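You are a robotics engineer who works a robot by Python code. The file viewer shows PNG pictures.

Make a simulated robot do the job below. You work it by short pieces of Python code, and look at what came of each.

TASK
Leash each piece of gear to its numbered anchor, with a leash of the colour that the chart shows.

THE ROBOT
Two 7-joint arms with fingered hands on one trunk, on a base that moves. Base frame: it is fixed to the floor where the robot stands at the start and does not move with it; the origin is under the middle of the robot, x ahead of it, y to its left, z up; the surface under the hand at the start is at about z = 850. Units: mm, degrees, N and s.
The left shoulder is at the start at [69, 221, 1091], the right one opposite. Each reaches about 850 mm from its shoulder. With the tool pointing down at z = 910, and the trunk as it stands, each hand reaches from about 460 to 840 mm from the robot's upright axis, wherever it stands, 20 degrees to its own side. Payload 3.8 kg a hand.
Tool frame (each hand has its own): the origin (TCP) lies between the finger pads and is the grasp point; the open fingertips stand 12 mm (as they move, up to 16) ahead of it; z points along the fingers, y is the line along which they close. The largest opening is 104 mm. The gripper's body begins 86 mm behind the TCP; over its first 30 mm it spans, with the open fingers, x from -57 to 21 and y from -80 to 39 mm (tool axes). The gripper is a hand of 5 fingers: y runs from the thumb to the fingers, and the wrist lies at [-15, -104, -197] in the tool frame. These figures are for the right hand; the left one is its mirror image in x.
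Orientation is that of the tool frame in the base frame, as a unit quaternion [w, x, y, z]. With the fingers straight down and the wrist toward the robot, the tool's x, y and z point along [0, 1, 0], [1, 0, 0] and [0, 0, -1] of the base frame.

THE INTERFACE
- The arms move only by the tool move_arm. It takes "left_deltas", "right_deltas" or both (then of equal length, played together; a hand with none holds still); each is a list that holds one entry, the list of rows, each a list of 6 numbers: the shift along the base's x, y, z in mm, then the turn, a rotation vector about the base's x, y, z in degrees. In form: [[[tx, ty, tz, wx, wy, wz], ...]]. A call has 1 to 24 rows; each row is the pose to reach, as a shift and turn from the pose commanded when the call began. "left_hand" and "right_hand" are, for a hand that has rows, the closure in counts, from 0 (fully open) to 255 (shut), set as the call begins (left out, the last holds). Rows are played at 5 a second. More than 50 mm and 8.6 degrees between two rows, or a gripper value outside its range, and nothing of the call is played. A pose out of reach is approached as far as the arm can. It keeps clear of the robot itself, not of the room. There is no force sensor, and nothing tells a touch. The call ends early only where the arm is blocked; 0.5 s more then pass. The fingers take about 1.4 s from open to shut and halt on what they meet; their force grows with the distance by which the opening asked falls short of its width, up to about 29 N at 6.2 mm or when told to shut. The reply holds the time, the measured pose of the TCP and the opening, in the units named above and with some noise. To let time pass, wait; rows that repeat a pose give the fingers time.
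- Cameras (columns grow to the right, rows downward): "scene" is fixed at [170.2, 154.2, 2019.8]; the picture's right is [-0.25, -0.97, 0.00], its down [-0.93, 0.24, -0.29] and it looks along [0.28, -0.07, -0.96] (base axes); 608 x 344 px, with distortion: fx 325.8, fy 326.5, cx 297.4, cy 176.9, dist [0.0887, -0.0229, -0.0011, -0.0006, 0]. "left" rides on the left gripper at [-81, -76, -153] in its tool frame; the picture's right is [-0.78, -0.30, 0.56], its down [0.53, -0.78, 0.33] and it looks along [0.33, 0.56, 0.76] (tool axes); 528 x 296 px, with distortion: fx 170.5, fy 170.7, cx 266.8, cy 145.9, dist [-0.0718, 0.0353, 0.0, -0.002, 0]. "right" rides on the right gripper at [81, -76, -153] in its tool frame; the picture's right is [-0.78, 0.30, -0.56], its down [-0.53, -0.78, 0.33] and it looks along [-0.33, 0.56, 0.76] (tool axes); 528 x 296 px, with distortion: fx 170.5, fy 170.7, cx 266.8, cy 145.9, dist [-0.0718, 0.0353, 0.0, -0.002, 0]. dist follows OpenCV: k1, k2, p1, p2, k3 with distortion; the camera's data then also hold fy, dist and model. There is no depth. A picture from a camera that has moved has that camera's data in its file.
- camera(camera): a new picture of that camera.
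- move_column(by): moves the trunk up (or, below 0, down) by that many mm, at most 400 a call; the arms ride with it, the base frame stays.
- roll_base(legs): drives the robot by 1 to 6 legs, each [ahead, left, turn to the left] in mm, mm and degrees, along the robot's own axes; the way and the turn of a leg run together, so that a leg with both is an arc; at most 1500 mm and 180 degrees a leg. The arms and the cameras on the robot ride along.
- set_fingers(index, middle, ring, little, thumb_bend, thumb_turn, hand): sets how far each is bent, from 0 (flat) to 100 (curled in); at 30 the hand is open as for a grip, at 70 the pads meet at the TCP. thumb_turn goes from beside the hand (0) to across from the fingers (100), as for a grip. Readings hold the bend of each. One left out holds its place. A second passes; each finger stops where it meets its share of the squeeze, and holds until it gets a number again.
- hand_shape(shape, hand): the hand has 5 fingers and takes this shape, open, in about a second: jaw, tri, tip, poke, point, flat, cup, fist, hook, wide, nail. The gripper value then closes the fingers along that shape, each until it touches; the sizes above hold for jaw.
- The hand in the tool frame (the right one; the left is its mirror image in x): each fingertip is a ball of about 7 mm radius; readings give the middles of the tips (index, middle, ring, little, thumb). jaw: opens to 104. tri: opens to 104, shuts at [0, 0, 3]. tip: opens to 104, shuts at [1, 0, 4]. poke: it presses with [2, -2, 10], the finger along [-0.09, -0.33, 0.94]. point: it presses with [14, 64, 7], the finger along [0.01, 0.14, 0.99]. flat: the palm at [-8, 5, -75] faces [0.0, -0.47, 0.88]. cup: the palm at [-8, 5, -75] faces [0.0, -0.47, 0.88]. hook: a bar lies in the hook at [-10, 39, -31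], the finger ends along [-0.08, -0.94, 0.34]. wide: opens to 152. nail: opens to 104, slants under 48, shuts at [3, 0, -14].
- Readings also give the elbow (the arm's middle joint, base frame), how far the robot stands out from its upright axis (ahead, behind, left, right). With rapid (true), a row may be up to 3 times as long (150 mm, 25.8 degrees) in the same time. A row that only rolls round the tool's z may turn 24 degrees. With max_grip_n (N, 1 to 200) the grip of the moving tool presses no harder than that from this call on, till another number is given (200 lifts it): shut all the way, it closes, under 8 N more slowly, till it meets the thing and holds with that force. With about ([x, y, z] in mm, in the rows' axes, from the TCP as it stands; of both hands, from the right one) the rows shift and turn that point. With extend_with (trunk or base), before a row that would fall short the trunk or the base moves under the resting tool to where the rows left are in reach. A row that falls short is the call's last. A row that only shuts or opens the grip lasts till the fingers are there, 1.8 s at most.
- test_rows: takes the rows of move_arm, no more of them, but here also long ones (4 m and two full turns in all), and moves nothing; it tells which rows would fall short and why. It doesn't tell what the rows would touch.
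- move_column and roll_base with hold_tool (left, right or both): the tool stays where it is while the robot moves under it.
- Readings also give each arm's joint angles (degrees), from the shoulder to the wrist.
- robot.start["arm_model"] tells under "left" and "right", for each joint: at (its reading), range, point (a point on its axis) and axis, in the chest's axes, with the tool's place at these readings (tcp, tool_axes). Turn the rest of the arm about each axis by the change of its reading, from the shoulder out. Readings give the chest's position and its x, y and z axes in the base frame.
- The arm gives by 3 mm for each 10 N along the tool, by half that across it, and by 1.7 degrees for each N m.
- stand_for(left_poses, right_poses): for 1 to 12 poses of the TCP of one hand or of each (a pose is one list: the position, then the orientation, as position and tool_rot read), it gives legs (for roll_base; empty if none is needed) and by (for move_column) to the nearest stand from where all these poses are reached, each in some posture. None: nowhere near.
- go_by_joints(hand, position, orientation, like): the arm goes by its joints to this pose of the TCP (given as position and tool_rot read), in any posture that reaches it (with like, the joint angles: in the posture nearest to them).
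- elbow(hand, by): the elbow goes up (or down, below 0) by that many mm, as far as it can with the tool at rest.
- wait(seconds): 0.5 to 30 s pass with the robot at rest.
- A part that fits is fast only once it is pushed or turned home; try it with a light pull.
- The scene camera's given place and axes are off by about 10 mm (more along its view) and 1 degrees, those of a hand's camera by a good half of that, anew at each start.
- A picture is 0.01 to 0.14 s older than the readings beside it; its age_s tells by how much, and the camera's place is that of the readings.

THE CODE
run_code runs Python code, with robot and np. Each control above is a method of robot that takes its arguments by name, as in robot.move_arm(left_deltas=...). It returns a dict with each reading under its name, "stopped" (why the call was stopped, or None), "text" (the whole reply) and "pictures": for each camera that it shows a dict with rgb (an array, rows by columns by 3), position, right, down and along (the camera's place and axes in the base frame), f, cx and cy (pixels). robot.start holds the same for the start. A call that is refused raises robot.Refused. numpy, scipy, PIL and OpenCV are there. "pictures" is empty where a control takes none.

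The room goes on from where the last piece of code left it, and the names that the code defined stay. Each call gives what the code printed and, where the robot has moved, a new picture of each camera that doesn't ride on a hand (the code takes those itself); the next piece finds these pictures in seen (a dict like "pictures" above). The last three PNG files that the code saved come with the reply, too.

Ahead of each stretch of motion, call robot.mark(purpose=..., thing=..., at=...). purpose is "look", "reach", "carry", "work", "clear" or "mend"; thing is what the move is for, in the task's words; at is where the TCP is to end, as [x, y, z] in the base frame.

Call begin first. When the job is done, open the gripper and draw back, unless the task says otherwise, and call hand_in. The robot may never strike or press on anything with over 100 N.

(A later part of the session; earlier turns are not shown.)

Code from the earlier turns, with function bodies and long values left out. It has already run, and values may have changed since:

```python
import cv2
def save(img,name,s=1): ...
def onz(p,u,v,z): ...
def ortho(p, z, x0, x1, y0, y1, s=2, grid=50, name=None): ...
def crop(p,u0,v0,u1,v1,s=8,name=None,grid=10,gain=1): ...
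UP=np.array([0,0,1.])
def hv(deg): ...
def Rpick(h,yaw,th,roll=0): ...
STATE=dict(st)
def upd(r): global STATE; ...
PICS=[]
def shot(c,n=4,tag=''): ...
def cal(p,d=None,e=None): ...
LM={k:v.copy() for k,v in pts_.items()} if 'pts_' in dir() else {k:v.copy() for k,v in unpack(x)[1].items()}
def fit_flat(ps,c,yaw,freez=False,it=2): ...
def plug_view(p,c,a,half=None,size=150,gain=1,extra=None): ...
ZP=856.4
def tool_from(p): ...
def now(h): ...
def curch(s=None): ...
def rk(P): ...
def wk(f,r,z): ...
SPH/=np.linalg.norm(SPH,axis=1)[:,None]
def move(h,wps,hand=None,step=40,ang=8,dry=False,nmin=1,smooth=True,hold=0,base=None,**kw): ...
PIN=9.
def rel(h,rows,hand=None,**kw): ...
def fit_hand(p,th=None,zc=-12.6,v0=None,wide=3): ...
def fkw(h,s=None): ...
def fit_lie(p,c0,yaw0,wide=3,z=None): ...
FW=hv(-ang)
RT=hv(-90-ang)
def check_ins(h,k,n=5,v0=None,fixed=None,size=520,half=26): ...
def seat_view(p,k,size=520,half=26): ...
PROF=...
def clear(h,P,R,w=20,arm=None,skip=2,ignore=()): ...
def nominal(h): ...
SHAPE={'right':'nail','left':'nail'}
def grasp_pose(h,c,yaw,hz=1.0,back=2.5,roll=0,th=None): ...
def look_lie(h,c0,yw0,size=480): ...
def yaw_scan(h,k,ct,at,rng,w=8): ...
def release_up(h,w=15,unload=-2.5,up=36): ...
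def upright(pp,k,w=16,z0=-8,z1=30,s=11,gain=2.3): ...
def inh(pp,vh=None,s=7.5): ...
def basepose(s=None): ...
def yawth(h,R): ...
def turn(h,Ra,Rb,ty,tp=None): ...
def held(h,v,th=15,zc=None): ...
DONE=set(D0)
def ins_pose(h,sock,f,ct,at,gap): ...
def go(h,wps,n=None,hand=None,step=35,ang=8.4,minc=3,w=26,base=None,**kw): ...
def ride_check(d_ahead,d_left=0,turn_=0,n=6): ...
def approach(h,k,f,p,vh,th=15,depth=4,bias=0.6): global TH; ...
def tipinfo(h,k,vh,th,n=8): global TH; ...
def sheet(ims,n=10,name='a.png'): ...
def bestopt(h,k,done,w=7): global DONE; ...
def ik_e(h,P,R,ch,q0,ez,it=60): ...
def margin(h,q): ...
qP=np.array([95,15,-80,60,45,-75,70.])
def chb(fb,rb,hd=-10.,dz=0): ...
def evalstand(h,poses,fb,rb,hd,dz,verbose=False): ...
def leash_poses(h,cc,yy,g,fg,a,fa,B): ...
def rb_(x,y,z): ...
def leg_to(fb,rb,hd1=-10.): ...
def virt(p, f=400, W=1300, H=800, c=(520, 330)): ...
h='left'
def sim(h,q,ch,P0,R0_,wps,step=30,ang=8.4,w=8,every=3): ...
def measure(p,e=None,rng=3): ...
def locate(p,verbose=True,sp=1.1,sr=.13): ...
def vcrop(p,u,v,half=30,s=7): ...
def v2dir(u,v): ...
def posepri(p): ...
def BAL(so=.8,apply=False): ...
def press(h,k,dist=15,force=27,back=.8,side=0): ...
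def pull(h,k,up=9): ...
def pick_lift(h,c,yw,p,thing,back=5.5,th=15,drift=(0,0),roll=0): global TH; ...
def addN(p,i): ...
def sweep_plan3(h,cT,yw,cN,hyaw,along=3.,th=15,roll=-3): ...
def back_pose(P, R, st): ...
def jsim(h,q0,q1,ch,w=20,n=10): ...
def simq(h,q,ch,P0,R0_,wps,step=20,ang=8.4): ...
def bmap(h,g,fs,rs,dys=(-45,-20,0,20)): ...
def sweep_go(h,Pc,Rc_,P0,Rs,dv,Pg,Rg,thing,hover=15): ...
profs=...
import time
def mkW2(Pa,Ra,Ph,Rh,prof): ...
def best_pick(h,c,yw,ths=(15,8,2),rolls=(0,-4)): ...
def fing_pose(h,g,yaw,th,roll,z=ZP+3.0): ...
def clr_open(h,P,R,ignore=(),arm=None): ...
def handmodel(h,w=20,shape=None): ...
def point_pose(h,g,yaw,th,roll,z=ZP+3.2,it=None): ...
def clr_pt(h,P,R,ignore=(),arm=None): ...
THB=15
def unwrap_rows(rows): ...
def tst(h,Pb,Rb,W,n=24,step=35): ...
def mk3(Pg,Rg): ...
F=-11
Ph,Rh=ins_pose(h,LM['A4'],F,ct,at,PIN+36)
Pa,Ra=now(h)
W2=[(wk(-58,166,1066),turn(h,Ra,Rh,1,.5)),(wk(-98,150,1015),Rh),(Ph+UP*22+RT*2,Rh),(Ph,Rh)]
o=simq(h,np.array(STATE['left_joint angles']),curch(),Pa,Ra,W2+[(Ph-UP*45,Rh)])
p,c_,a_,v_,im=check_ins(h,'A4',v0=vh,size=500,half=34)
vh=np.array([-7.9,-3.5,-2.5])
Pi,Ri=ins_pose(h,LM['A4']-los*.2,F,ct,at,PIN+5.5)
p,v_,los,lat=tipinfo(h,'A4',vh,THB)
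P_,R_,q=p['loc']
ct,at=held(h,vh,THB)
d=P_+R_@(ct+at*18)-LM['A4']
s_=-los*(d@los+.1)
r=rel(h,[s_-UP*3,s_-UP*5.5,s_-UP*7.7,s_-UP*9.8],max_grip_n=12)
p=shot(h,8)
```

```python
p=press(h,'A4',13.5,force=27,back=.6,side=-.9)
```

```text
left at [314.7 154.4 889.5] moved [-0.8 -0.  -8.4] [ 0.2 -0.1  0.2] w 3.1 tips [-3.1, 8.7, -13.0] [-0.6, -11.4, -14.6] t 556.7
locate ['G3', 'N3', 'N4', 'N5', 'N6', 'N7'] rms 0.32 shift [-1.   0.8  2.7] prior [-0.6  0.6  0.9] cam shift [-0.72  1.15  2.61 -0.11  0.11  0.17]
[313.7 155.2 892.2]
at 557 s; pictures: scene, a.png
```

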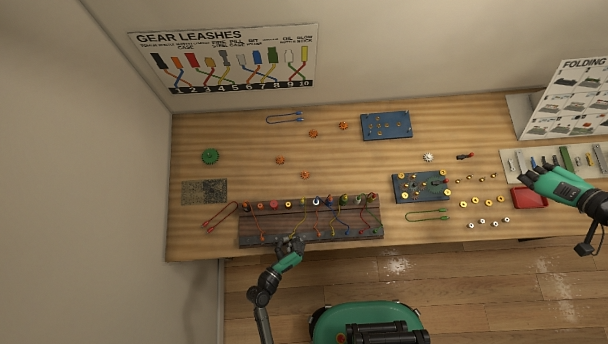

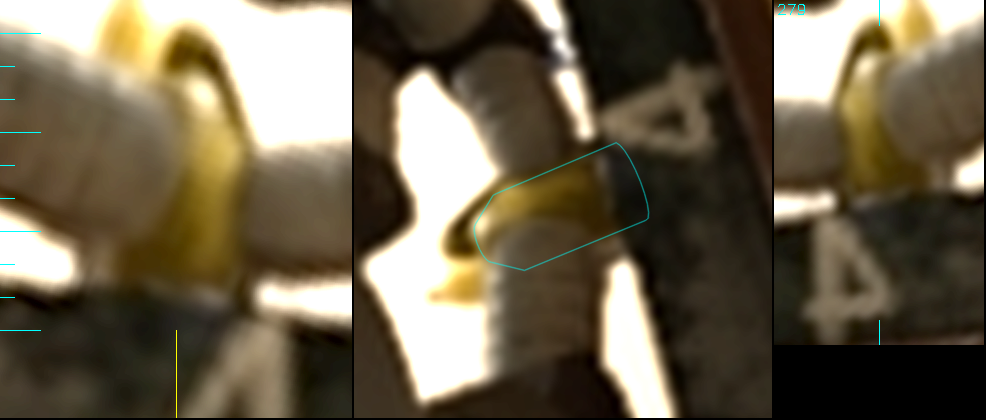

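```python
r=rel(h,[-UP*1.2,-UP*1.2,UP*2.5,UP*6,UP*8.8])
p=shot(h,6); print(locate(p)[0].round(1)); im1=upright(p,'A4'); sheet([im1,seat_view(p,'A4',418),inh(p)])
```

```text
left at [315.4 154.3 890.6] moved [ 0.7 -0.1  1.2] [ 0.1  0.4 -0.1] w 3.1 tips [-4.0, 6.4, -12.9] [-1.9, -12.0, -14.8] t 558.1
locate ['G3', 'N3', 'N4', 'N5', 'N6', 'N7', 'G9'] rms 0.33 shift [-0.8  0.9  2.5] prior [-0.6  0.5  0.7] cam shift [-0.62  1.25  2.67 -0.15  0.03  0.16]
[314.5 155.2 893.1]
at 558 s; pictures: scene, a.png
```

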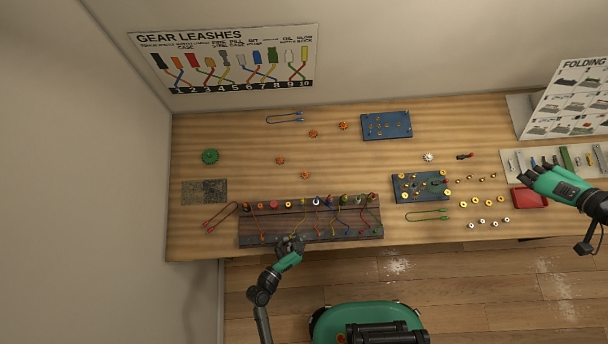

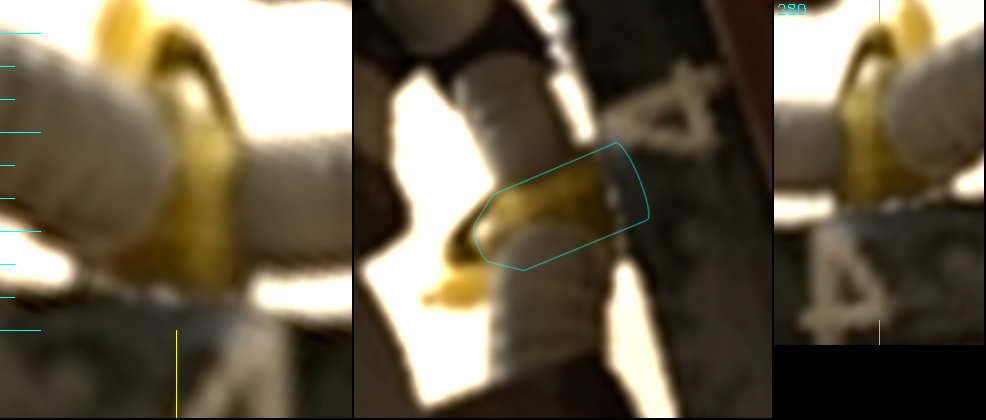

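```python
DONE.add('A4')
r=release_up(h,w=17,unload=-2,up=44)
p=shot(h,8); locate(p); ps=shot('scene',10)
sheet([upright(p,'A4'),seat_view(p,'A4',418),upright(p,'A6'),ortho(cal(ps),ZP,230,830,-200,470,s=1.3)])
print(STATE['left_joint angles'],STATE['left_elbow'])
```

```text
left at [305.3 155.7 936.3] moved [-10.1   1.4  45.7] [-0.2 -0.  -0.1] w 17.2 tips [-3.4, 17.0, -12.9] [-1.7, -17.1, -14.4] t 560.2
locate ['G2', 'N2', 'G3', 'N3', 'G4', 'N4', 'G5', 'N5', 'G6', 'N6', 'G7', 'N7', 'G8', 'G9', 'G10'] rms 0.30 shift [ 0.7 -0.3  1.7] prior [0.3 0.3 0.3] cam shift [ 0.9  -0.03  1.58 -0.08  0.07  0.09]
[-6.7, 33.8, 33.7, 124.1, 98.1, -57.1, -125.7] [-160.0, 305.0, 865.0]
at 560 s; pictures: scene, a.png
```

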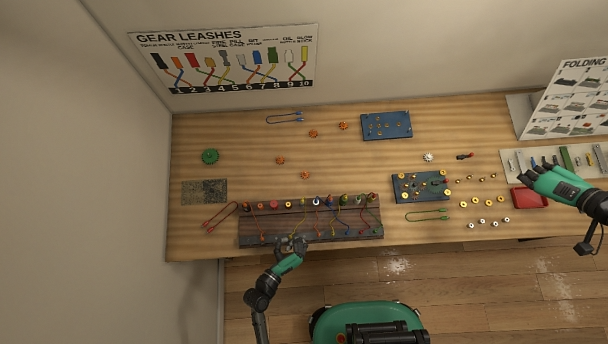

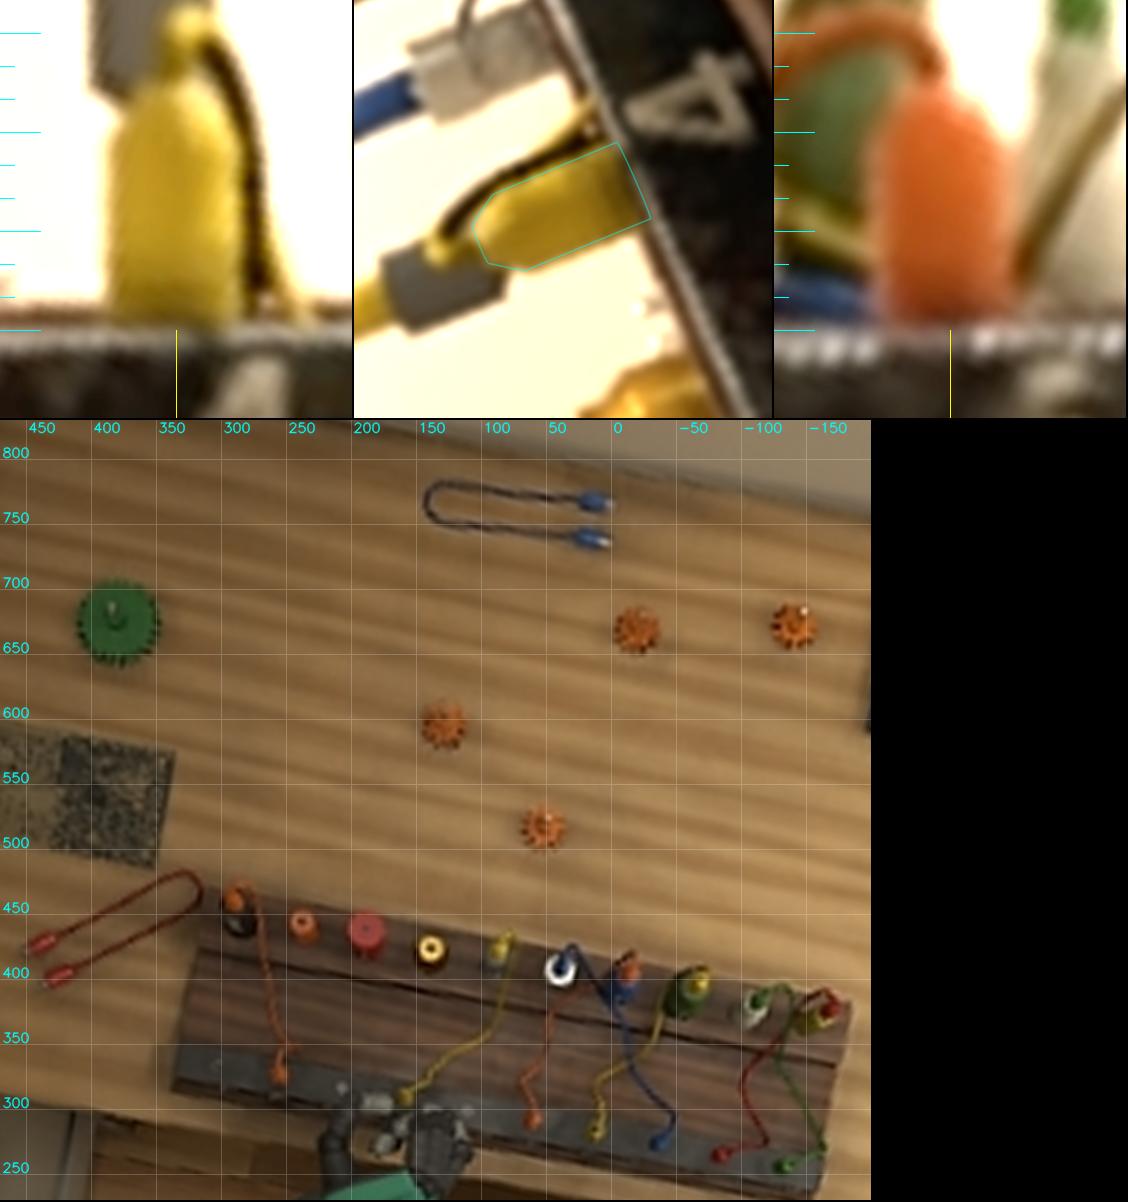

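```python
print(STATE['stands out from its axis (ahead, behind, left, right)'] if 'stands out from its axis (ahead, behind, left, right)' in STATE else [(k,STATE[k]) for k in STATE if 'stands' in k])
cs={k:fit_flat([cal(ps)],LM[k],-96)[:2] for k in ('b2a','b2b')}; print({k:(v[0].round(1),round(v[1]),np.round(rk(v[0]))) for k,v in cs.items()})
c0,a0=nominal(h)
for k in ('G2','A1'): print(k,yaw_scan(h,k,c0,a0,(-40,-30,-20,-14,-10,-6,-2,2,6,10)))
rs=(-40,-10,20,50,80); print(rs); bmap('left','G2',(150,130,110,95),rs,dys=(-30,-15,0,15))
```

```text
[('stands out', [612.0, 341.0, 504.0, 557.0])]
{'b2a': (array([766.9,  12.6, 856.6]), -93, array([372., 204.])), 'b2b': (array([739.3,  16.4, 856.6]), -99, array([344., 205.]))}
G2 [(-40, [(-11.8, 'plugG1'), (-10.7, 'G1')]), (-30, [(-10.7, 'G1'), (-7.2, 'plugG1')]), (-20, [(-7.0, 'G1'), (-2.5, 'plugG1')]), (-14, [(-3.4, 'G1'), (1.1, 'plugG1')]), (-10, [(-3.1, 'G1'), (1.4, 'plugG1')]), (-6, [(-2.3, 'G1'), (-0.5, 'G3')]), (-2, [(-2.8, 'G3'), (-1.2, 'G1')]), (2, [(-4.7, 'G3'), (0.2, 'G1')]), (6, [(-5.4, 'G3'), (1.9, 'G1')]), (10, [(-5.4, 'G3'), (3.8, 'G1')])]
A1 [(-40, [(16.9, 'plugA2'), (23.5, 'table')]), (-30, [(11.3, 'plugA2'), (26.8, 'board')]), (-20, [(6.5, 'plugA2'), (26.8, 'board')]), (-14, [(3.8, 'plugA2'), (26.8, 'board')]), (-10, [(2.3, 'plugA2'), (26.8, 'board')]), (-6, [(1.4, 'plugA2'), (26.8, 'board')]), (-2, [(1.1, 'plugA2'), (26.8, 'board')]), (2, [(0.8, 'plugA2'), (26.8, 'board')]), (6, [(-1.8, 'plugA2'), (26.8, 'board')]), (10, [(-5.1, 'plugA2'), (26.8, 'board')])]
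(-40, -10, 20, 50, 80)
150  173:30/30/30/30    160:30/30/30/30    152:30/30/30/30    149:30/30/20/10    153:30/25/16/5   
130  156:30/30/30/30    142:30/30/30/30    132:28/30/30/30    129:25/25/30/26    133:21/20/30/27  
110  140:23/21/15/18    124:20/18/14/15    113:12/22/17/14    109:9/10/18/17     114:9/6/11/18    
95  129:11/7/0/5       111:6/1/0/0         98:2/8/1/0         94:0/4/6/2        100:3/3/-1/3
at 560 s; pictures: none, as the robot has not moved
```

```python
print(PROF[1],PROF[2],PROF[3],PROF[4],PROF[5])
for th in (15,25):
  for ang in (-10,-5,0,5,10):
    ct_,at_=held(h,[-8,-1.3,ang],th,zc=-12.6); sc=yaw_scan(h,'G2',ct_,at_,range(-20,25,2),w=5)
    b=max(sc,key=lambda x:x[1][0][0]); print(th,ang,b)
cT=cs['b2b'][0]; cN=cs['b2a'][0]
P0s,Rs,dvu=sweep_plan3(h,cT,-97,cN,-97); cT2=cT+dvu*22; Pg,Rg=grasp_pose(h,cT2,-97,hz=.9,back=5.5)
print(clr_open(h,P0s,Rs,ignore=('table',)),clr_open(h,P0s+dvu*24,Rs,ignore=('table',)),clear(h,Pg,Rg,24,ignore=('table',)))
PS=[('sw',(P0s,Rs),qP,1070),('pick',(Pg,Rg),qP,1070),('hi',(wk(160,30,1150),Rpick(h,-100,-2)),qP,1130),('B',grasp_pose(h,wk(120,30,ZP),0,hz=.9,back=5),qP,1090),('G2',ins_pose(h,LM['G2'],-4,c0,a0,0),np.array([25,60,-20,125,70,-25,-80.]),960)]
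res=sorted([(evalstand(h,PS,fb,rb,hd,dz),fb,rb,hd,dz) for fb in (-400,-420,-440,-460) for rb in (400,440,480,520) for hd in (-10,) for dz in (0,50)],reverse=True)
print([(round(r_[0]),)+r_[1:] for r_ in res[:14]]); evalstand(h,PS,*res[0][1:],verbose=True)
```

```text
[(0, 10), (42, 12)] [(0, 8.5)] [(0, 12.5)] [(0, 8), (7, 10.5), (11, 12.5)] [(0, 9.5)]
15 -10 (2, [(1.0, 'G3'), (1.2, 'G1')])
15 -5 (-2, [(-0.2, 'G3'), (0.0, 'G1')])
15 0 (-6, [(-0.6, 'G1'), (0.1, 'G3')])
15 5 (-8, [(-0.3, 'G1'), (0.7, 'G3')])
15 10 (-8, [(0.6, 'G3'), (0.6, 'G1')])
25 -10 (8, [(2.9, 'G3'), (3.1, 'G1')])
25 -5 (2, [(0.6, 'G3'), (0.8, 'G1')])
25 0 (-4, [(-0.6, 'G1'), (-0.3, 'G3')])
25 5 (-8, [(-0.6, 'G1'), (0.2, 'G3')])
25 10 (-16, [(0.3, 'G1'), (1.4, 'G3')])
[(19.5, 'wall', 7), (25.1, 'ob0', 14), (83.8, 'ob2', 15)] [(39.8, 'ob0', 26), (43.5, 'wall', 7), (73.1, 'ob2', 15)] [(23.5, 'wall', 7), (24.4, 'ob0', 15), (75.2, 'ob2', 54)]
[(19, -400, 520, -10, 0), (19, -420, 440, -10, 50), (19, -420, 480, -10, 0), (19, -420, 520, -10, 0), (18, -420, 480, -10, 50), (18, -400, 480, -10, 0), (17, -400, 480, -10, 50), (17, -400, 440, -10, 50), (16, -440, 440, -10, 0), (16, -440, 480, -10, 0), (16, -440, 440, -10, 50), (15, -420, 520, -10, 50), (15, -440, 400, -10, 50), (15, -420, 440, -10, 0)]
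    ('sw', 0, [95, 47, -84, 61, 88, -52, 21], 322, 1070)
    ('pick', 0, [96, 46, -92, 58, 94, -44, 18], 327, 1070)
    ('hi', 0, [109, 64, -52, 71, 73, -96, 0], 263, 1130)
    ('B', 0, [103, 75, -102, 102, 51, -93, 135], 243, 1089)
    ('G2', 0, [-41, 42, 60, 116, 132, -53, -150], 306, 960)
at 560 s; pictures: none, as the robot has not moved
```

```python
seen_=[]
for x in PICS:
    s=x['state']; 
    if 'robot x, y, heading' in s:
        b=s['robot x, y, heading']; t=tuple(np.round(rk(np.array([b[0],b[1],0]))).astype(int).tolist())+(round(b[2]),)
        if not seen_ or max(abs(np.array(t)-seen_[-1]))>6: seen_.append(t)
print(seen_)
for F in (-15,-25,-35):
  for st in ((-430,460,-10),(-430,500,-10),(-530,460,-10)):
    ch=chb(*st); o=[]
    for ez in (860,900,950):
        qq,e,pts=ik_e(h,*ins_pose(h,LM['A1'],F,c0,a0,0),ch,np.array([-5,30,30,125,100,-55,-135.]),ez); o.append((qq.round().astype(int).tolist(),round(e),round(margin(h,qq)),np.round(rk(pts[3])).tolist(),int(pts[3][2])))
    print(F,st,o)
save(cv2.resize(ps['rgb'][200:344,180:520],None,fx=4,fy=4,interpolation=cv2.INTER_CUBIC),'b.png')
```

```text
[(-377, 357, 0), (-575, 350, -10), (-491, 348, -10), (-576, 354, -10), (-609, 351, -10), (-480, 351, -10), (-609, 352, -10), (-502, 350, -10), (-476, 279, -10), (-600, 279, -10), (-463, 278, -10), (-612, 282, -10), (-494, 423, -10), (-440, 419, -10), (-514, 420, -10), (-617, 422, -10), (-414, 347, -17), (-490, 390, -10), (-592, 391, -10), (-487, 479, -10), (-606, 482, -10)]
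-15 (-430, 460, -10) [([-19, 21, 65, 114, 117, -91, -149], 0, 23, [-487.0, 112.0], 860), ([-31, 26, 63, 114, 126, -81, -154], 0, 18, [-524.0, 88.0], 900), ([-44, 32, 62, 114, 137, -73, -162], 0, 10, [-549.0, 63.0], 950)]
-15 (-430, 500, -10) [([-14, 25, 67, 105, 116, -96, -150], 0, 19, [-464.0, 132.0], 860), ([-27, 30, 64, 105, 126, -86, -156], 0, 16, [-505.0, 110.0], 900), ([-41, 36, 63, 105, 138, -78, -163], 0, 9, [-532.0, 87.0], 950)]
-15 (-530, 460, -10) [([-7, 30, 51, 105, 110, -82, -146], 0, 26, [-524.0, 72.0], 860), ([-19, 39, 49, 105, 122, -72, -151], 0, 21, [-557.0, 39.0], 900), ([-32, 47, 49, 105, 135, -62, -159], 0, 13, [-577.0, 10.0], 950)]
-25 (-430, 460, -10) [([-14, 25, 63, 106, 119, -101, -150], 0, 14, [-460.0, 90.0], 860), ([-27, 32, 61, 106, 128, -91, -157], 0, 15, [-498.0, 65.0], 900), ([-40, 38, 60, 106, 138, -83, -165], 0, 7, [-524.0, 40.0], 950)]
-25 (-430, 500, -10) [([-7, 29, 65, 97, 116, -108, -151], 0, 7, [-429.0, 114.0], 860), ([-22, 35, 62, 97, 127, -97, -158], 0, 14, [-476.0, 89.0], 899), ([-37, 42, 61, 97, 139, -88, -166], 0, 6, [-505.0, 66.0], 950)]
-25 (-530, 460, -10) [([1, 33, 49, 97, 111, -95, -149], 0, 20, [-487.0, 62.0], 860), ([-12, 42, 46, 97, 123, -84, -155], 0, 17, [-526.0, 27.0], 899), ([-26, 52, 46, 97, 137, -75, -163], 0, 9, [-548.0, -3.0], 950)]
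-35 (-430, 460, -10) [([-7, 29, 60, 99, 119, -112, -151], 0, 3, [-427.0, 73.0], 860), ([-21, 37, 58, 99, 129, -102, -159], 0, 13, [-469.0, 45.0], 900), ([-35, 44, 57, 99, 139, -93, -167], 0, 5, [-495.0, 20.0], 950)]
-35 (-430, 500, -10) [([-5, 35, 61, 89, 119, -115, -155], 2, 0, [-414.0, 89.0], 875), ([-14, 40, 59, 89, 126, -109, -159], 0, 6, [-442.0, 73.0], 900), ([-31, 47, 57, 89, 138, -99, -168], 0, 4, [-474.0, 48.0], 950)]
-35 (-530, 460, -10) [([13, 33, 48, 88, 107, -110, -151], 0, 5, [-438.0, 63.0], 860), ([-2, 45, 42, 88, 123, -97, -157], 0, 15, [-489.0, 19.0], 900), ([-16, 55, 39, 88, 137, -87, -166], 0, 6, [-515.0, -12.0], 950)]
at 560 s; pictures: b.png
```

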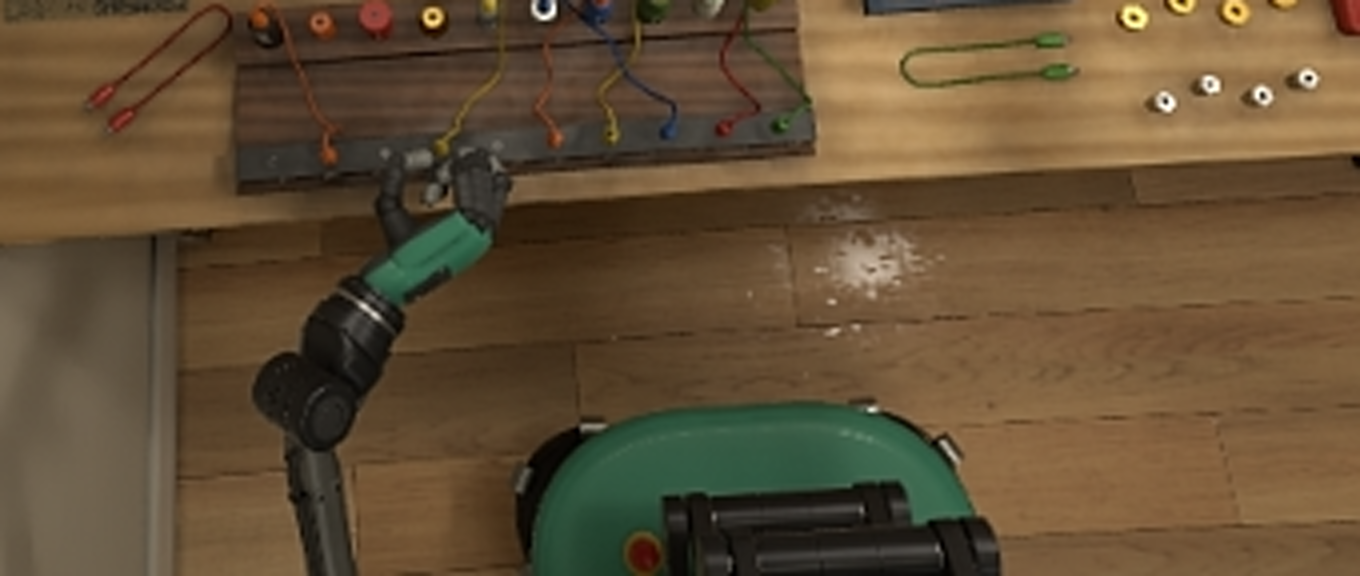

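```python
ST=(-432,478,-10.)
P_,R_=now(h); Pq,Rq=back_pose(P0s+UP*140-FW*22,turn(h,Rs,Rpick(h,-150,-30),.08),ST); print(Pq,rk(Pq),yawth(h,Rq))
W=[(P_+UP*35+FW*16,turn(h,R_,Rq,.0,.25)),(P_+UP*76+FW*60,turn(h,R_,Rq,.1,.55)),(P_+(Pq-P_)*[.62,.55,0]+UP*102,turn(h,R_,Rq,.55,.88)),(Pq,Rq)]
q0_=np.array(STATE['left_joint angles'])
SHAPE[h]='jaw'
q,_,_=sim(h,q0_,curch(),P_,R_,W,step=40,every=2,w=86); print()
SHAPE[h]='nail'
print(tst(h,P_,R_,W))
```

```text
[ 510.488   49.968 1008.088] (np.float64(112.74332173959908), np.float64(213.35533096557268)) (np.float64(-101.08318974736576), np.float64(11.41326930688403))
0 [311. 155. 950.] [  -4.   42.   33.  123.   96.  -60. -112.] 0.0 el [-570.   53.] 888 [(43.4, 'plugA2', 15), (46.3, 'plugA6', 3)] 322
2 [327. 152. 976.] [  8.  60.  24. 117.  98. -65. -91.] 0.0 el [-521.    1.] 956 [(69.9, 'plugA2', 15), (72.7, 'plugA6', 3)] 322
4 [ 351.  147. 1000.] [ 44.  73. -11. 105. 103. -69. -74.] 0.0 el [-468.  -18.] 1033 [(63.3, 'plugG5', 2), (77.3, 'G5', 2)] 322
6 [ 376.  137. 1017.] [ 68.  62. -27.  94.  94. -83. -58.] 0.0 el [-403.    7.] 1033 [(56.9, 'plugG5', 2), (80.5, 'G5', 2)] 322
8 [ 399.  121. 1025.] [ 79.  56. -35.  85.  89. -86. -42.] 0.0 el [-367.   27.] 1046 [(65.9, 'plugG5', 2), (87.3, 'plugG6', 2)] 322
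10 [ 421.  105. 1034.] [ 88.  49. -43.  75.  85. -88. -28.] 0.0 el [-335.   50.] 1066 [(87.4, 'plugG5', 2), (104.8, 'plugG6', 2)] 322
12 [ 448.   88. 1032.] [ 93.  44. -49.  67.  81. -86. -14.] 0.0 el [-316.   70.] 1080 [(76.8, 'plugG5', 14), (100.0, 'G5', 14)] 322
14 [ 479.   69. 1020.] [ 95.  41. -53.  62.  76. -80.   2.] 0.0 el [-303.   86.] 1083 [(60.9, 'plugG5', 14), (85.6, 'G5', 14)] 322
16 [ 510.   50. 1008.] [ 97.  35. -57.  55.  70. -76.  18.] 0.0 el [-287.  110.] 1089 [(69.3, 'plugG5', 15), (86.5, 'G5', 14)] 322

every row is in reach
at 560 s; pictures: scene
```

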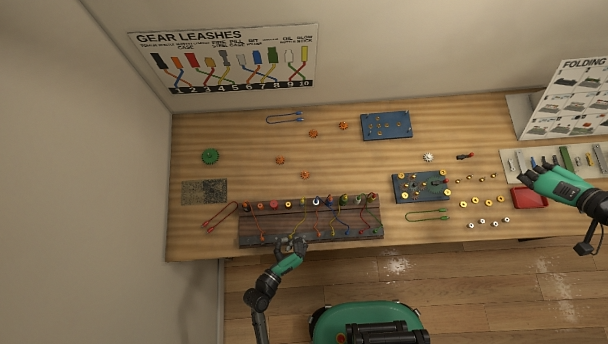

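```python
robot.mark(purpose='reach',thing='blue leash plug',at=P0s.round(0).tolist())
SHAPE[h]='jaw'
try:
    r=go(h,W,step=40,hand=48,w=86)
    lg=leg_to(*ST); print(lg); rc=ride_check(*lg); print(rc); assert min(x[0] for o in rc for x in o)>25
    r=upd(robot.roll_base(legs=[lg])); print(r['robot x, y, heading'],rk(basepose()[0]),r['left_position'],r['left_elbow'],r['stopped'])
finally: SHAPE[h]='nail'
p=shot(h,6)
cs={k:fit_lie(p,cs[k][0],cs[k][1]) for k in ('b2a','b2b')}; print(cs)
sheet([plug_view(cal(p),cc,hv(yy),half=24,size=400,gain=1.4) for cc,yy in cs.values()]+[cv2.resize(p['rgb'],None,fx=1.6,fy=1.6)])
```

```text
preview 17 (43.4, 'plugA2', 15) 0 0.0 [ 97.  35. -57.  55.  70. -76.  18.]
left at [ 511.5   49.3 1010. ] err [ 1.  -0.7  1.9] [ 0.2  0.2 -0.2] w 83.9 q [91, 30, -40, 55, 56, -83, 14] elbow [140.4, 204.4, 1065.2] t 564.2
[174.0, 1.3, 0.0]
[[(230.6, 'gearbox', 3), (90.9, 'plugG5', 15)], [(230.4, 'gearbox', 3), (112.9, 'ob3', 12)], [(230.3, 'gearbox', 3), (111.9, 'plugA4', 100)], [(230.2, 'gearbox', 3), (99.6, 'wall', 7)], [(231.3, 'gearbox', 3), (70.6, 'wall', 7)], [(212.1, 'wall', 39), (41.6, 'wall', 7)]]
[-76.2, -115.5, -9.8] (np.float64(-432.20020211696203), np.float64(478.3406588451804)) [681.9, 20.2, 1008.2] [310.8, 175.6, 1067.4] None
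{'b2a': (array([768.669,  11.415, 856.63 ]), np.float64(-91.90180269715754)), 'b2b': (array([740.768,  15.343, 856.63 ]), np.float64(-97.48161702721634))}
at 567 s; pictures: scene, a.png
```

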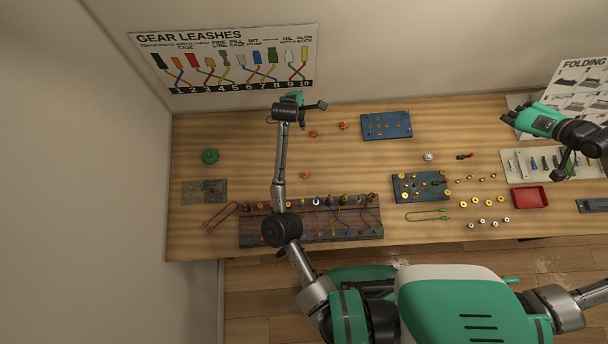

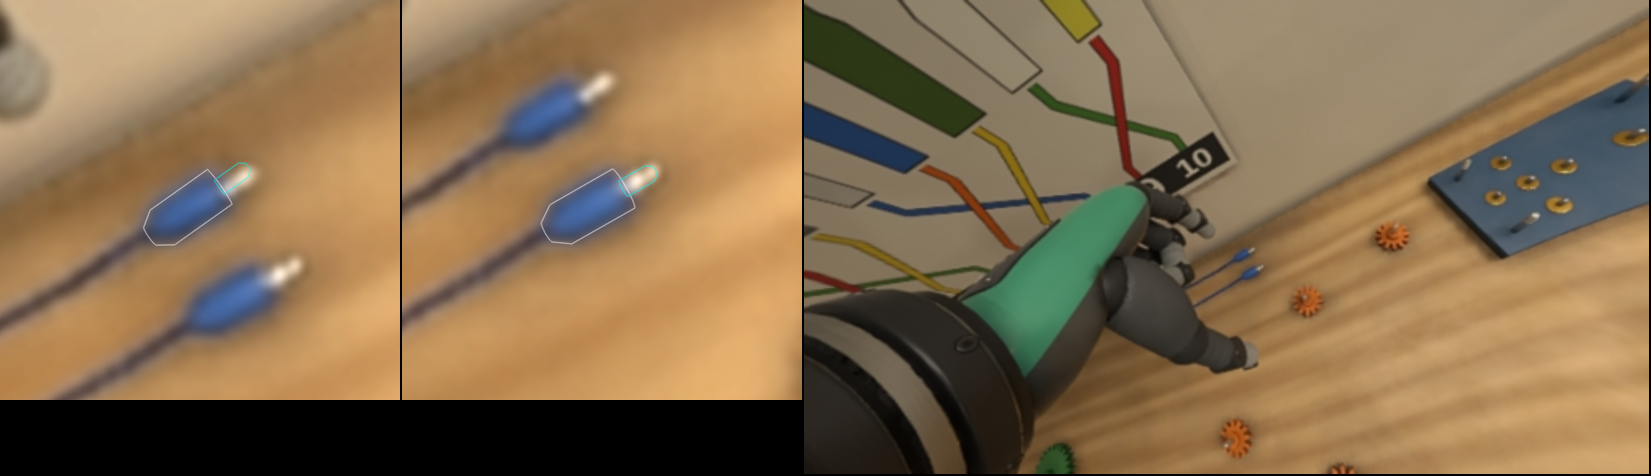

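```python
cT=cs['b2b'][0]; cN=cs['b2a'][0]
P0s,Rs,dvu=sweep_plan3(h,cT,-97,cN,-97)
SHAPE[h]='jaw'
try: r=go(h,[(P0s+UP*70-FW*6,Rs),(P0s+UP*24,Rs)],step=28,w=86)
finally: SHAPE[h]='nail'
p=shot(h,6); cs={k:fit_lie(p,cs[k][0],-97) for k in cs}; print(cs); P_,R_=tool_from(p)
sheet([plug_view(cal(p),cc,hv(yy),half=34,size=480,gain=1.4,extra=[P_+R_@np.array(STATE[h+'_fingertips'][0])+7*SPH]) for cc,yy in cs.values()]+[ortho(cal(p),ZP,710,810,-30,60,s=5,grid=10)])
```

```text
preview 5 (17.8, 'wall', 7) 4 0.0 [ 82.  30. -43.  50.  58. -68.  16.]
left at [703.5  17.  891.7] err [-1.9 -0.4 -0.4] [ 0.2  0.  -0.2] w 83.9 q [80, 28, -39, 50, 55, -69, 15] elbow [304.3, 169.2, 1016.7] t 568.3
{'b2a': (array([765.813,  10.836, 856.63 ]), np.float64(-97.3624232865882)), 'b2b': (array([738.913,  14.711, 856.63 ]), np.float64(-96.87628371974196))}
at 568 s; pictures: scene, a.png
```

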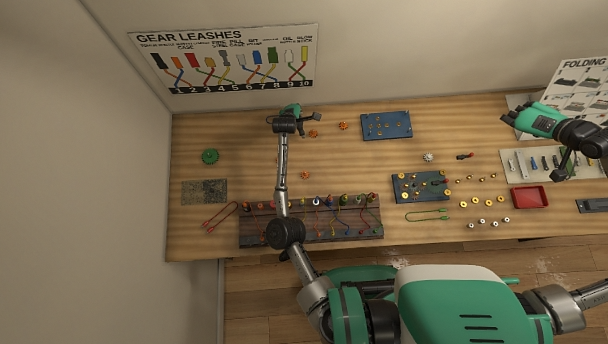

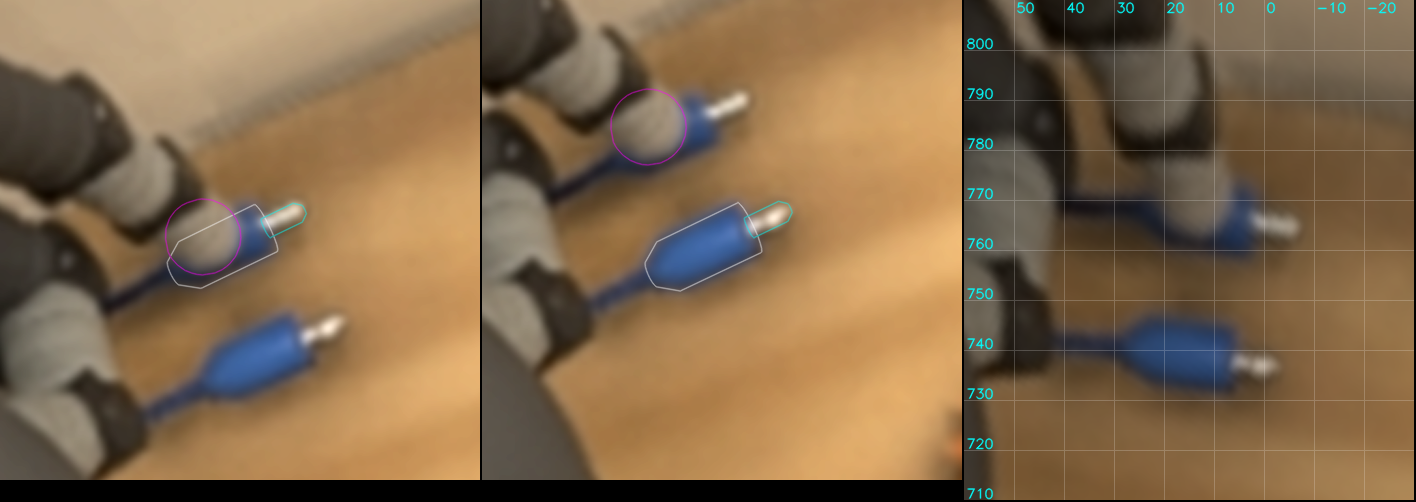

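```python
cT=cs['b2b'][0]; cN=cs['b2a'][0]
P0s,Rs,dvu=sweep_plan3(h,cT,-97,cN,-97,along=1.5); cT2=cT+dvu*21.5; Pg,Rg=grasp_pose(h,cT2,-100,hz=.9,back=5.5)
print(clear(h,Pg,Rg,24,ignore=('table',)))
Pc=tool_from(p)[0].copy(); Pc[2]=np.mean([Pc[2],STATE[h+'_position'][2],fkw(h)[0][2]+.3])
r=sweep_go(h,Pc,R_,P0s,Rs,dvu*24,Pg,Rg,'blue leash plug')
p,c,yw,im=look_lie(h,cT2,-102); print(c-cN); sheet([im,cv2.resize(p['rgb'],None,fx=1.6,fy=1.6)],2)
```

```text
[(22.6, 'wall', 7), (24.9, 'ob0', 15), (76.8, 'ob2', 54)]
left at [678.7  21.8 867.2] moved [-24.8   4.8 -24.4] [-0.4  0.   0.6] w 83.9 tips [0.2, 49.1, 4.3] [0.3, -50.0, 3.1] t 570.0
left at [718.6  22.2 857.9] moved [39.9  0.5 -9.3] [-0.4 -2.9 -3.3] w 24.4 tips [-2.9, 17.6, -14.1] [-2.3, -20.8, -16.1] t 571.7
lie [717.3  18.5 856.6] -100.5 was [717.6  17.3 856.6] -102
[-48.501   7.678   0.   ]
at 572 s; pictures: scene, a.png
```

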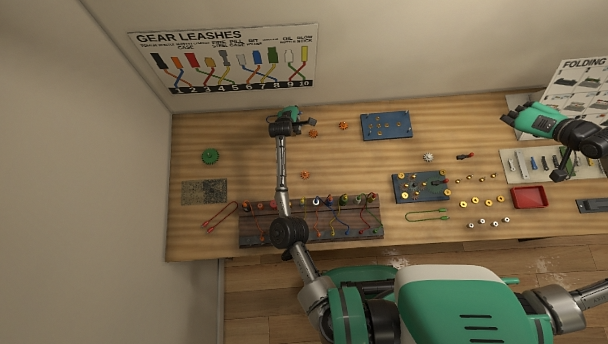

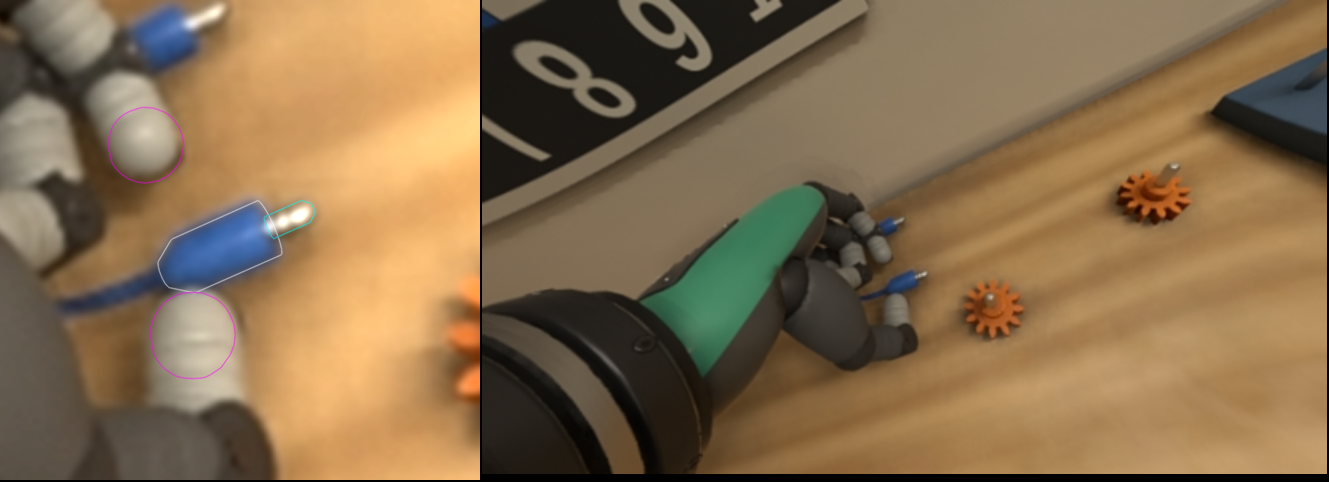

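```python
p,vh=pick_lift(h,c,-100.5,p,'blue leash plug',back=5.8,th=15,drift=(0,8))
```

```text
left at [720.6  25.5 842.7] err [2.  2.5 0. ] [ 0.3 -0.   0.1] w 22.9 q [78, 26, -37, 42, 56, -61, 4] t 572.7
["left joints allow a turn about the tool's z of: [20.0, -50.0]"]
left at [720.5  25.1 843. ] moved [-0.1 -0.4  0.3] [ 0. -0. -0.] w 8.8 tips [-2.6, 10.4, -13.1] [-1.4, -13.0, -15.2] t 573.6
left at [719.1  32.1 885.4] moved [-1.4  7.  42.4] [-0.1  0.1 -0. ] w 7.1 tips [-2.6, 10.4, -13.1] [-2.5, -13.3, -14.2] t 575.2
in hand [-9.  -2.  -6.8] [ -8.9  -2.  -12.5]
at 575 s; pictures: scene, a.png
```

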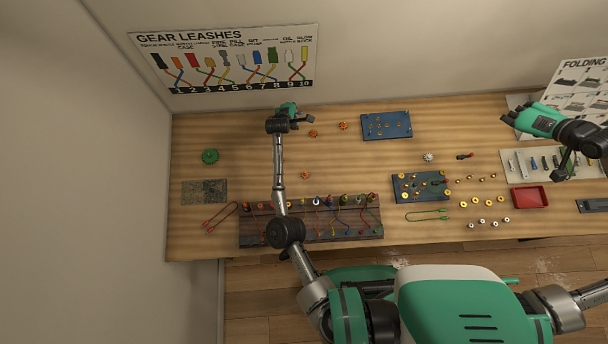

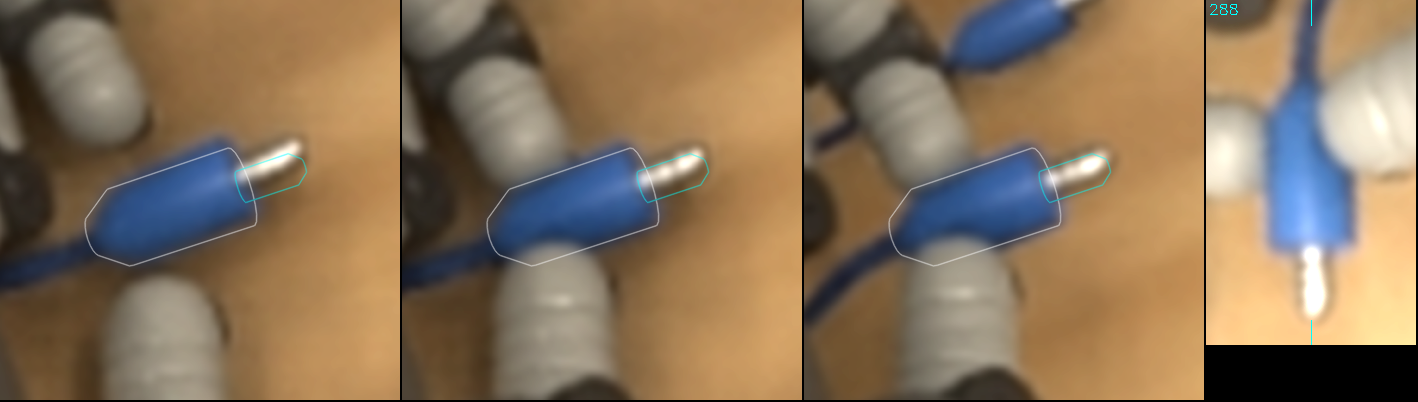

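```python
vh=np.array([-9,-1.8,-4.]); ct,at=held(h,vh,15)
print([x for x in yaw_scan(h,'G2',ct,at,range(-10,7,2),w=5)])
P_,R_=now(h); q0_=np.array(STATE['left_joint angles']); ch=curch()
W1=[(wk(322,182,950),Rpick(h,-100,13)),(wk(322,170,1030),Rpick(h,-100,8)),(wk(316,160,1105),Rpick(h,-100,2)),(wk(282,122,1150),Rpick(h,-100,-2)),(wk(222,62,1156),Rpick(h,-100,-3)),(wk(165,32,1155),Rpick(h,-100,-4))]
q,Pa,Ra=sim(h,q0_,ch,P_,R_,W1,step=22,every=3); print()
F=-3; Ph,Rh=ins_pose(h,LM['G2'],F,ct,at,PIN+32)
def mkW2(Pa,Ra,Ph,Rh,prof):
    pts=[Pa*[1,1,0]+UP*1108,wk(136,35,1084),wk(84,41,1042),Ph+UP*22+FW*14]
    return [(x,turn(h,Ra,Rh,*t)) for x,t in zip(pts,prof)]+[(Ph,Rh)]
W2=mkW2(Pa,Ra,Ph,Rh,profs['std'])
print(simq(h,q,ch,Pa,Ra,W2+[(Ph-UP*41,Rh)]))
for ez in (1120,1100,1080,1060):
    qq,e,pts=ik_e(h,Pa,Ra,ch,q,ez); print(ez,qq.round(),int(pts[3][2]),simq(h,qq,ch,Pa,Ra,W2[:3]),simq(h,qq,ch,Pa,Ra,W2+[(Ph-UP*41,Rh)]))
```

```text
[(-10, [(-1.4, 'G1'), (3.1, 'plugG1')]), (-8, [(-1.1, 'G1'), (2.7, 'G3')]), (-6, [(-0.7, 'G1'), (1.7, 'G3')]), (-4, [(-0.2, 'G1'), (0.6, 'G3')]), (-2, [(-0.3, 'G3'), (0.4, 'G1')]), (0, [(-1.1, 'G3'), (1.0, 'G1')]), (2, [(-1.7, 'G3'), (1.7, 'G1')]), (4, [(-2.2, 'G3'), (2.4, 'G1')]), (6, [(-2.5, 'G3'), (3.2, 'G1')])]
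0 [720.  36. 907.] [ 84.  28. -40.  43.  58. -67.   6.] 0.0 el [-106.  136.] 1032 [(31.0, 'wall', 7), (59.0, 'plugA4', 100)] 322
3 [723.  46. 972.] [ 93.  27. -42.  40.  58. -72.   6.] 0.0 el [-99. 140.] 1070 [(30.5, 'wall', 7), (88.9, 'plugG5', 100)] 322
6 [ 723.   56. 1037.] [104.  24. -45.  31.  56. -76.   2.] 0.0 el [-92. 158.] 1120 [(31.3, 'wall', 7), (120.0, 'plugG5', 100)] 322
9 [ 719.   67. 1101.] [118.  15. -48.  11.  53. -76.  -6.] 1.2 el [-96. 201.] 1187 [(37.9, 'wall', 7), (179.4, 'plugG5', 100)] 322
12 [ 695.  107. 1145.] [118.  24. -50.  26.  53. -85.  -4.] 0.0 el [-106.  160.] 1184 [(68.9, 'wall', 7), (182.4, 'plugG5', 100)] 322
15 [ 659.  160. 1154.] [113.  38. -51.  46.  58. -92.  -1.] 0.0 el [-131.   96.] 1158 [(113.8, 'wall', 7), (187.6, 'plugG1', 100)] 322
18 [ 612.  205. 1155.] [111.  51. -53.  62.  65. -95.   2.] 0.0 el [-172.   44.] 1141 [(168.0, 'wall', 7), (175.6, 'plugA2', 100)] 322
19 [ 595.  219. 1155.] [111.  56. -54.  67.  68. -96.   3.] 0.0 el [-189.   29.] 1137 [(177.6, 'plugA2', 100), (187.4, 'wall', 7)] 322

([139, 134, -126, 120, 133, -41, -147], 13, 184, 0, 965)
1120 [ 104.   51.  -39.   67.   58. -101.    0.] 1120 ([74, 101, -47, 111, 105, -49, -57], 17, 184, 0, 1124) ([138, 134, -126, 120, 134, -41, -147], 13, 184, 0, 967)
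1100 [  97.   44.  -22.   67.   44. -107.   -5.] 1100 ([54, 106, -32, 111, 112, -43, -60], 11, 187, 0, 1157) ([138, 134, -125, 120, 134, -41, -147], 11, 186, 0, 968)
1080 [  94.   27.    4.   67.   14. -114.  -19.] 1083 ([32, 56, 24, 111, 73, -88, -58], 1, 228, 0, 954) ([-2, 20, 52, 120, 96, -76, -129], 1, 230, 0, 827)
1060 [  94.   27.    4.   67.   14. -114.  -19.] 1083 ([32, 56, 24, 111, 73, -88, -58], 1, 229, 0, 954) ([-2, 20, 52, 120, 96, -76, -129], 1, 231, 0, 827)
at 575 s; pictures: none, as the robot has not moved
```

```python
W1=[(wk(318,182,950),Rpick(h,-100,12)),(wk(310,172,1030),Rpick(h,-100,5)),(wk(302,162,1105),Rpick(h,-100,-3)),(wk(274,122,1150),Rpick(h,-100,-5)),(wk(220,62,1156),Rpick(h,-100,-5)),(wk(165,32,1155),Rpick(h,-100,-4))]
robot.mark(purpose='carry',thing='blue leash',at=W1[-1][0].round(0).tolist())
r=go(h,W1,step=18,w=8)
ims=[]
for i in range(3):
    p=shot(h,1); ims.append(p['rgb']); time.sleep(.4)
print(fit_hand(p,th=15,v0=vh)[2]); sheet(ims,3,'b.png')
```

```text
preview 25 (32.1, 'wall', 7) 0 0.0 [114.  57. -59.  67.  71. -94.   4.]
left at [ 596.   217.7 1156.9] err [ 1.3 -1.2  1.9] [-0.1 -0.  -0.1] w 7.1 q [102, 50, -37, 67, 57, -101, 0] elbow [264.4, 269.1, 1118.4] t 581.1
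[-8.9   -2.627 -6.151]
at 582 s; pictures: scene, b.png
```

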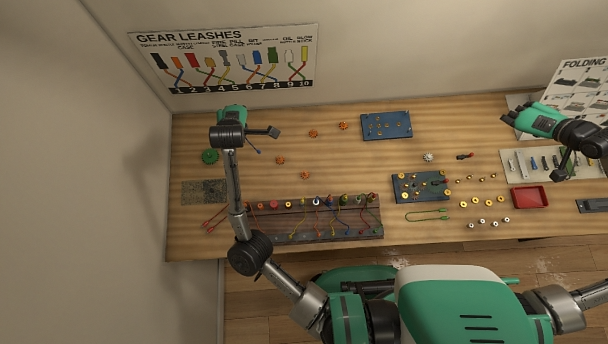

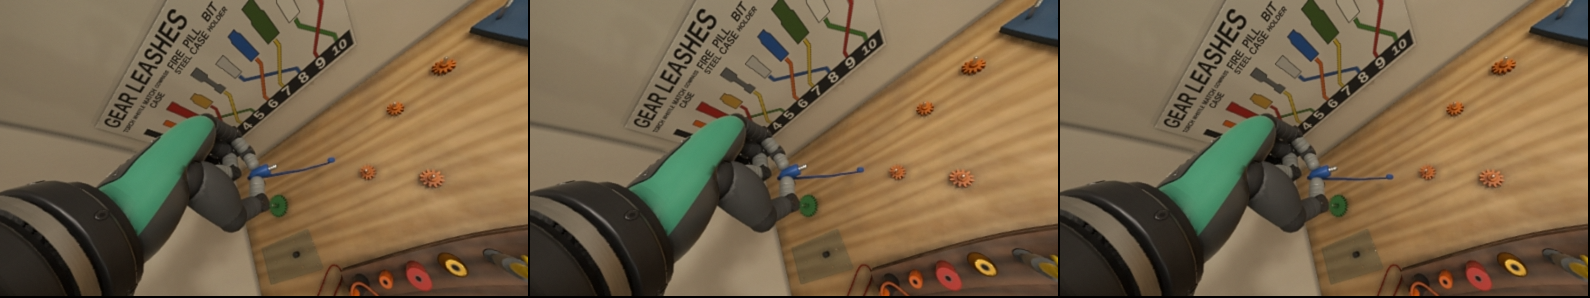

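```python
def track_blue(p,u0=305,u1=360,v0=140,v1=235):
    im=p['rgb'][v0:v1,u0:u1].astype(float); m=im[...,2]-(im[...,0]+im[...,1])/2
    m=cv2.GaussianBlur(m,(0,0),1.6); v,u=np.unravel_index(m.argmax(),m.shape); return u+u0,v+v0
tr=[]
for i in range(14):
    p=shot(h,1); uv=track_blue(p); tr.append(np.round(rk(onz(cal(p),*uv,915))).tolist()); time.sleep(.25)
print(tr); save(p['rgb'],'b.png',1.5)
```

```text
[[171.0, 30.0], [171.0, 30.0], [171.0, 30.0], [171.0, 30.0], [171.0, 30.0], [171.0, 30.0], [171.0, 30.0], [171.0, 30.0], [171.0, 30.0], [171.0, 30.0], [171.0, 30.0], [171.0, 30.0], [171.0, 30.0], [171.0, 30.0]]
at 585 s; pictures: b.png
```

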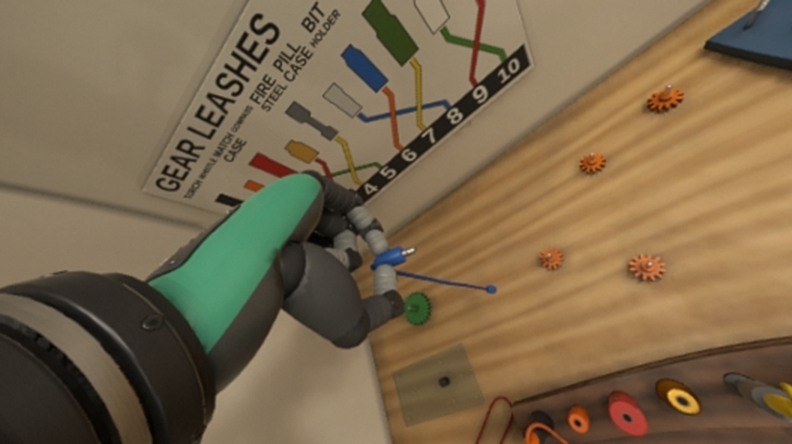

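```python
p=shot(h,6); v_=fit_hand(p,th=15,v0=vh)[2]; print(v_); vh=.5*(vh+v_); ct,at=held(h,vh,15); print(ct)
F=-3; Ph,Rh=ins_pose(h,LM['G2'],F,ct,at,PIN+32); Pa,Ra=now(h); W2=mkW2(Pa,Ra,Ph,Rh,profs['std'])
print(tst(h,Pa,Ra,W2+[(Ph-UP*48,Rh)],step=16))
robot.mark(purpose='carry',thing='blue leash plug to the whistle',at=Ph.round(0).tolist())
r=go(h,W2,step=16,ang=7,w=8)
TH=15
p,c_,a_,v_,im=check_ins(h,'G2',n=4,v0=vh,size=500,half=40)
sheet([im,cv2.resize(p['rgb'],None,fx=1.7,fy=1.7,interpolation=cv2.INTER_CUBIC),inh(p)],3,'d.png')
```

```text
[-9.053 -1.887 -8.362]
[ -9.067  -1.885 -12.673]
every row is in reach
preview 19 (8.4, 'plugG1', 15) 18 0.0 [ 136.  132. -119.  122.  136.  -41. -141.]
left at [444.4 230.9 971.6] err [ 0.4 -0.1 -1.3] [-0.1 -0.1 -0.4] w 6.7 q [126, 128, -116, 121, 148, -37, -151] elbow [-64.9, 361.0, 1020.7] t 589.4
locate ['G1', 'A1', 'G2', 'G3', 'G4', 'G5', 'G6', 'G7', 'G8'] rms 0.41 shift [-1.3  0.1  1.8] prior [-1.3  1.1  1.1] cam shift [-1.26  0.14  1.64 -0.01  0.07  0.11]
G2 fit [-10.   -2.9  -2.6] tip-sock: depth -0.7 left -0.8 up 31.7 lean depth 1.6 left -3.4
at 590 s; pictures: scene, d.png
```

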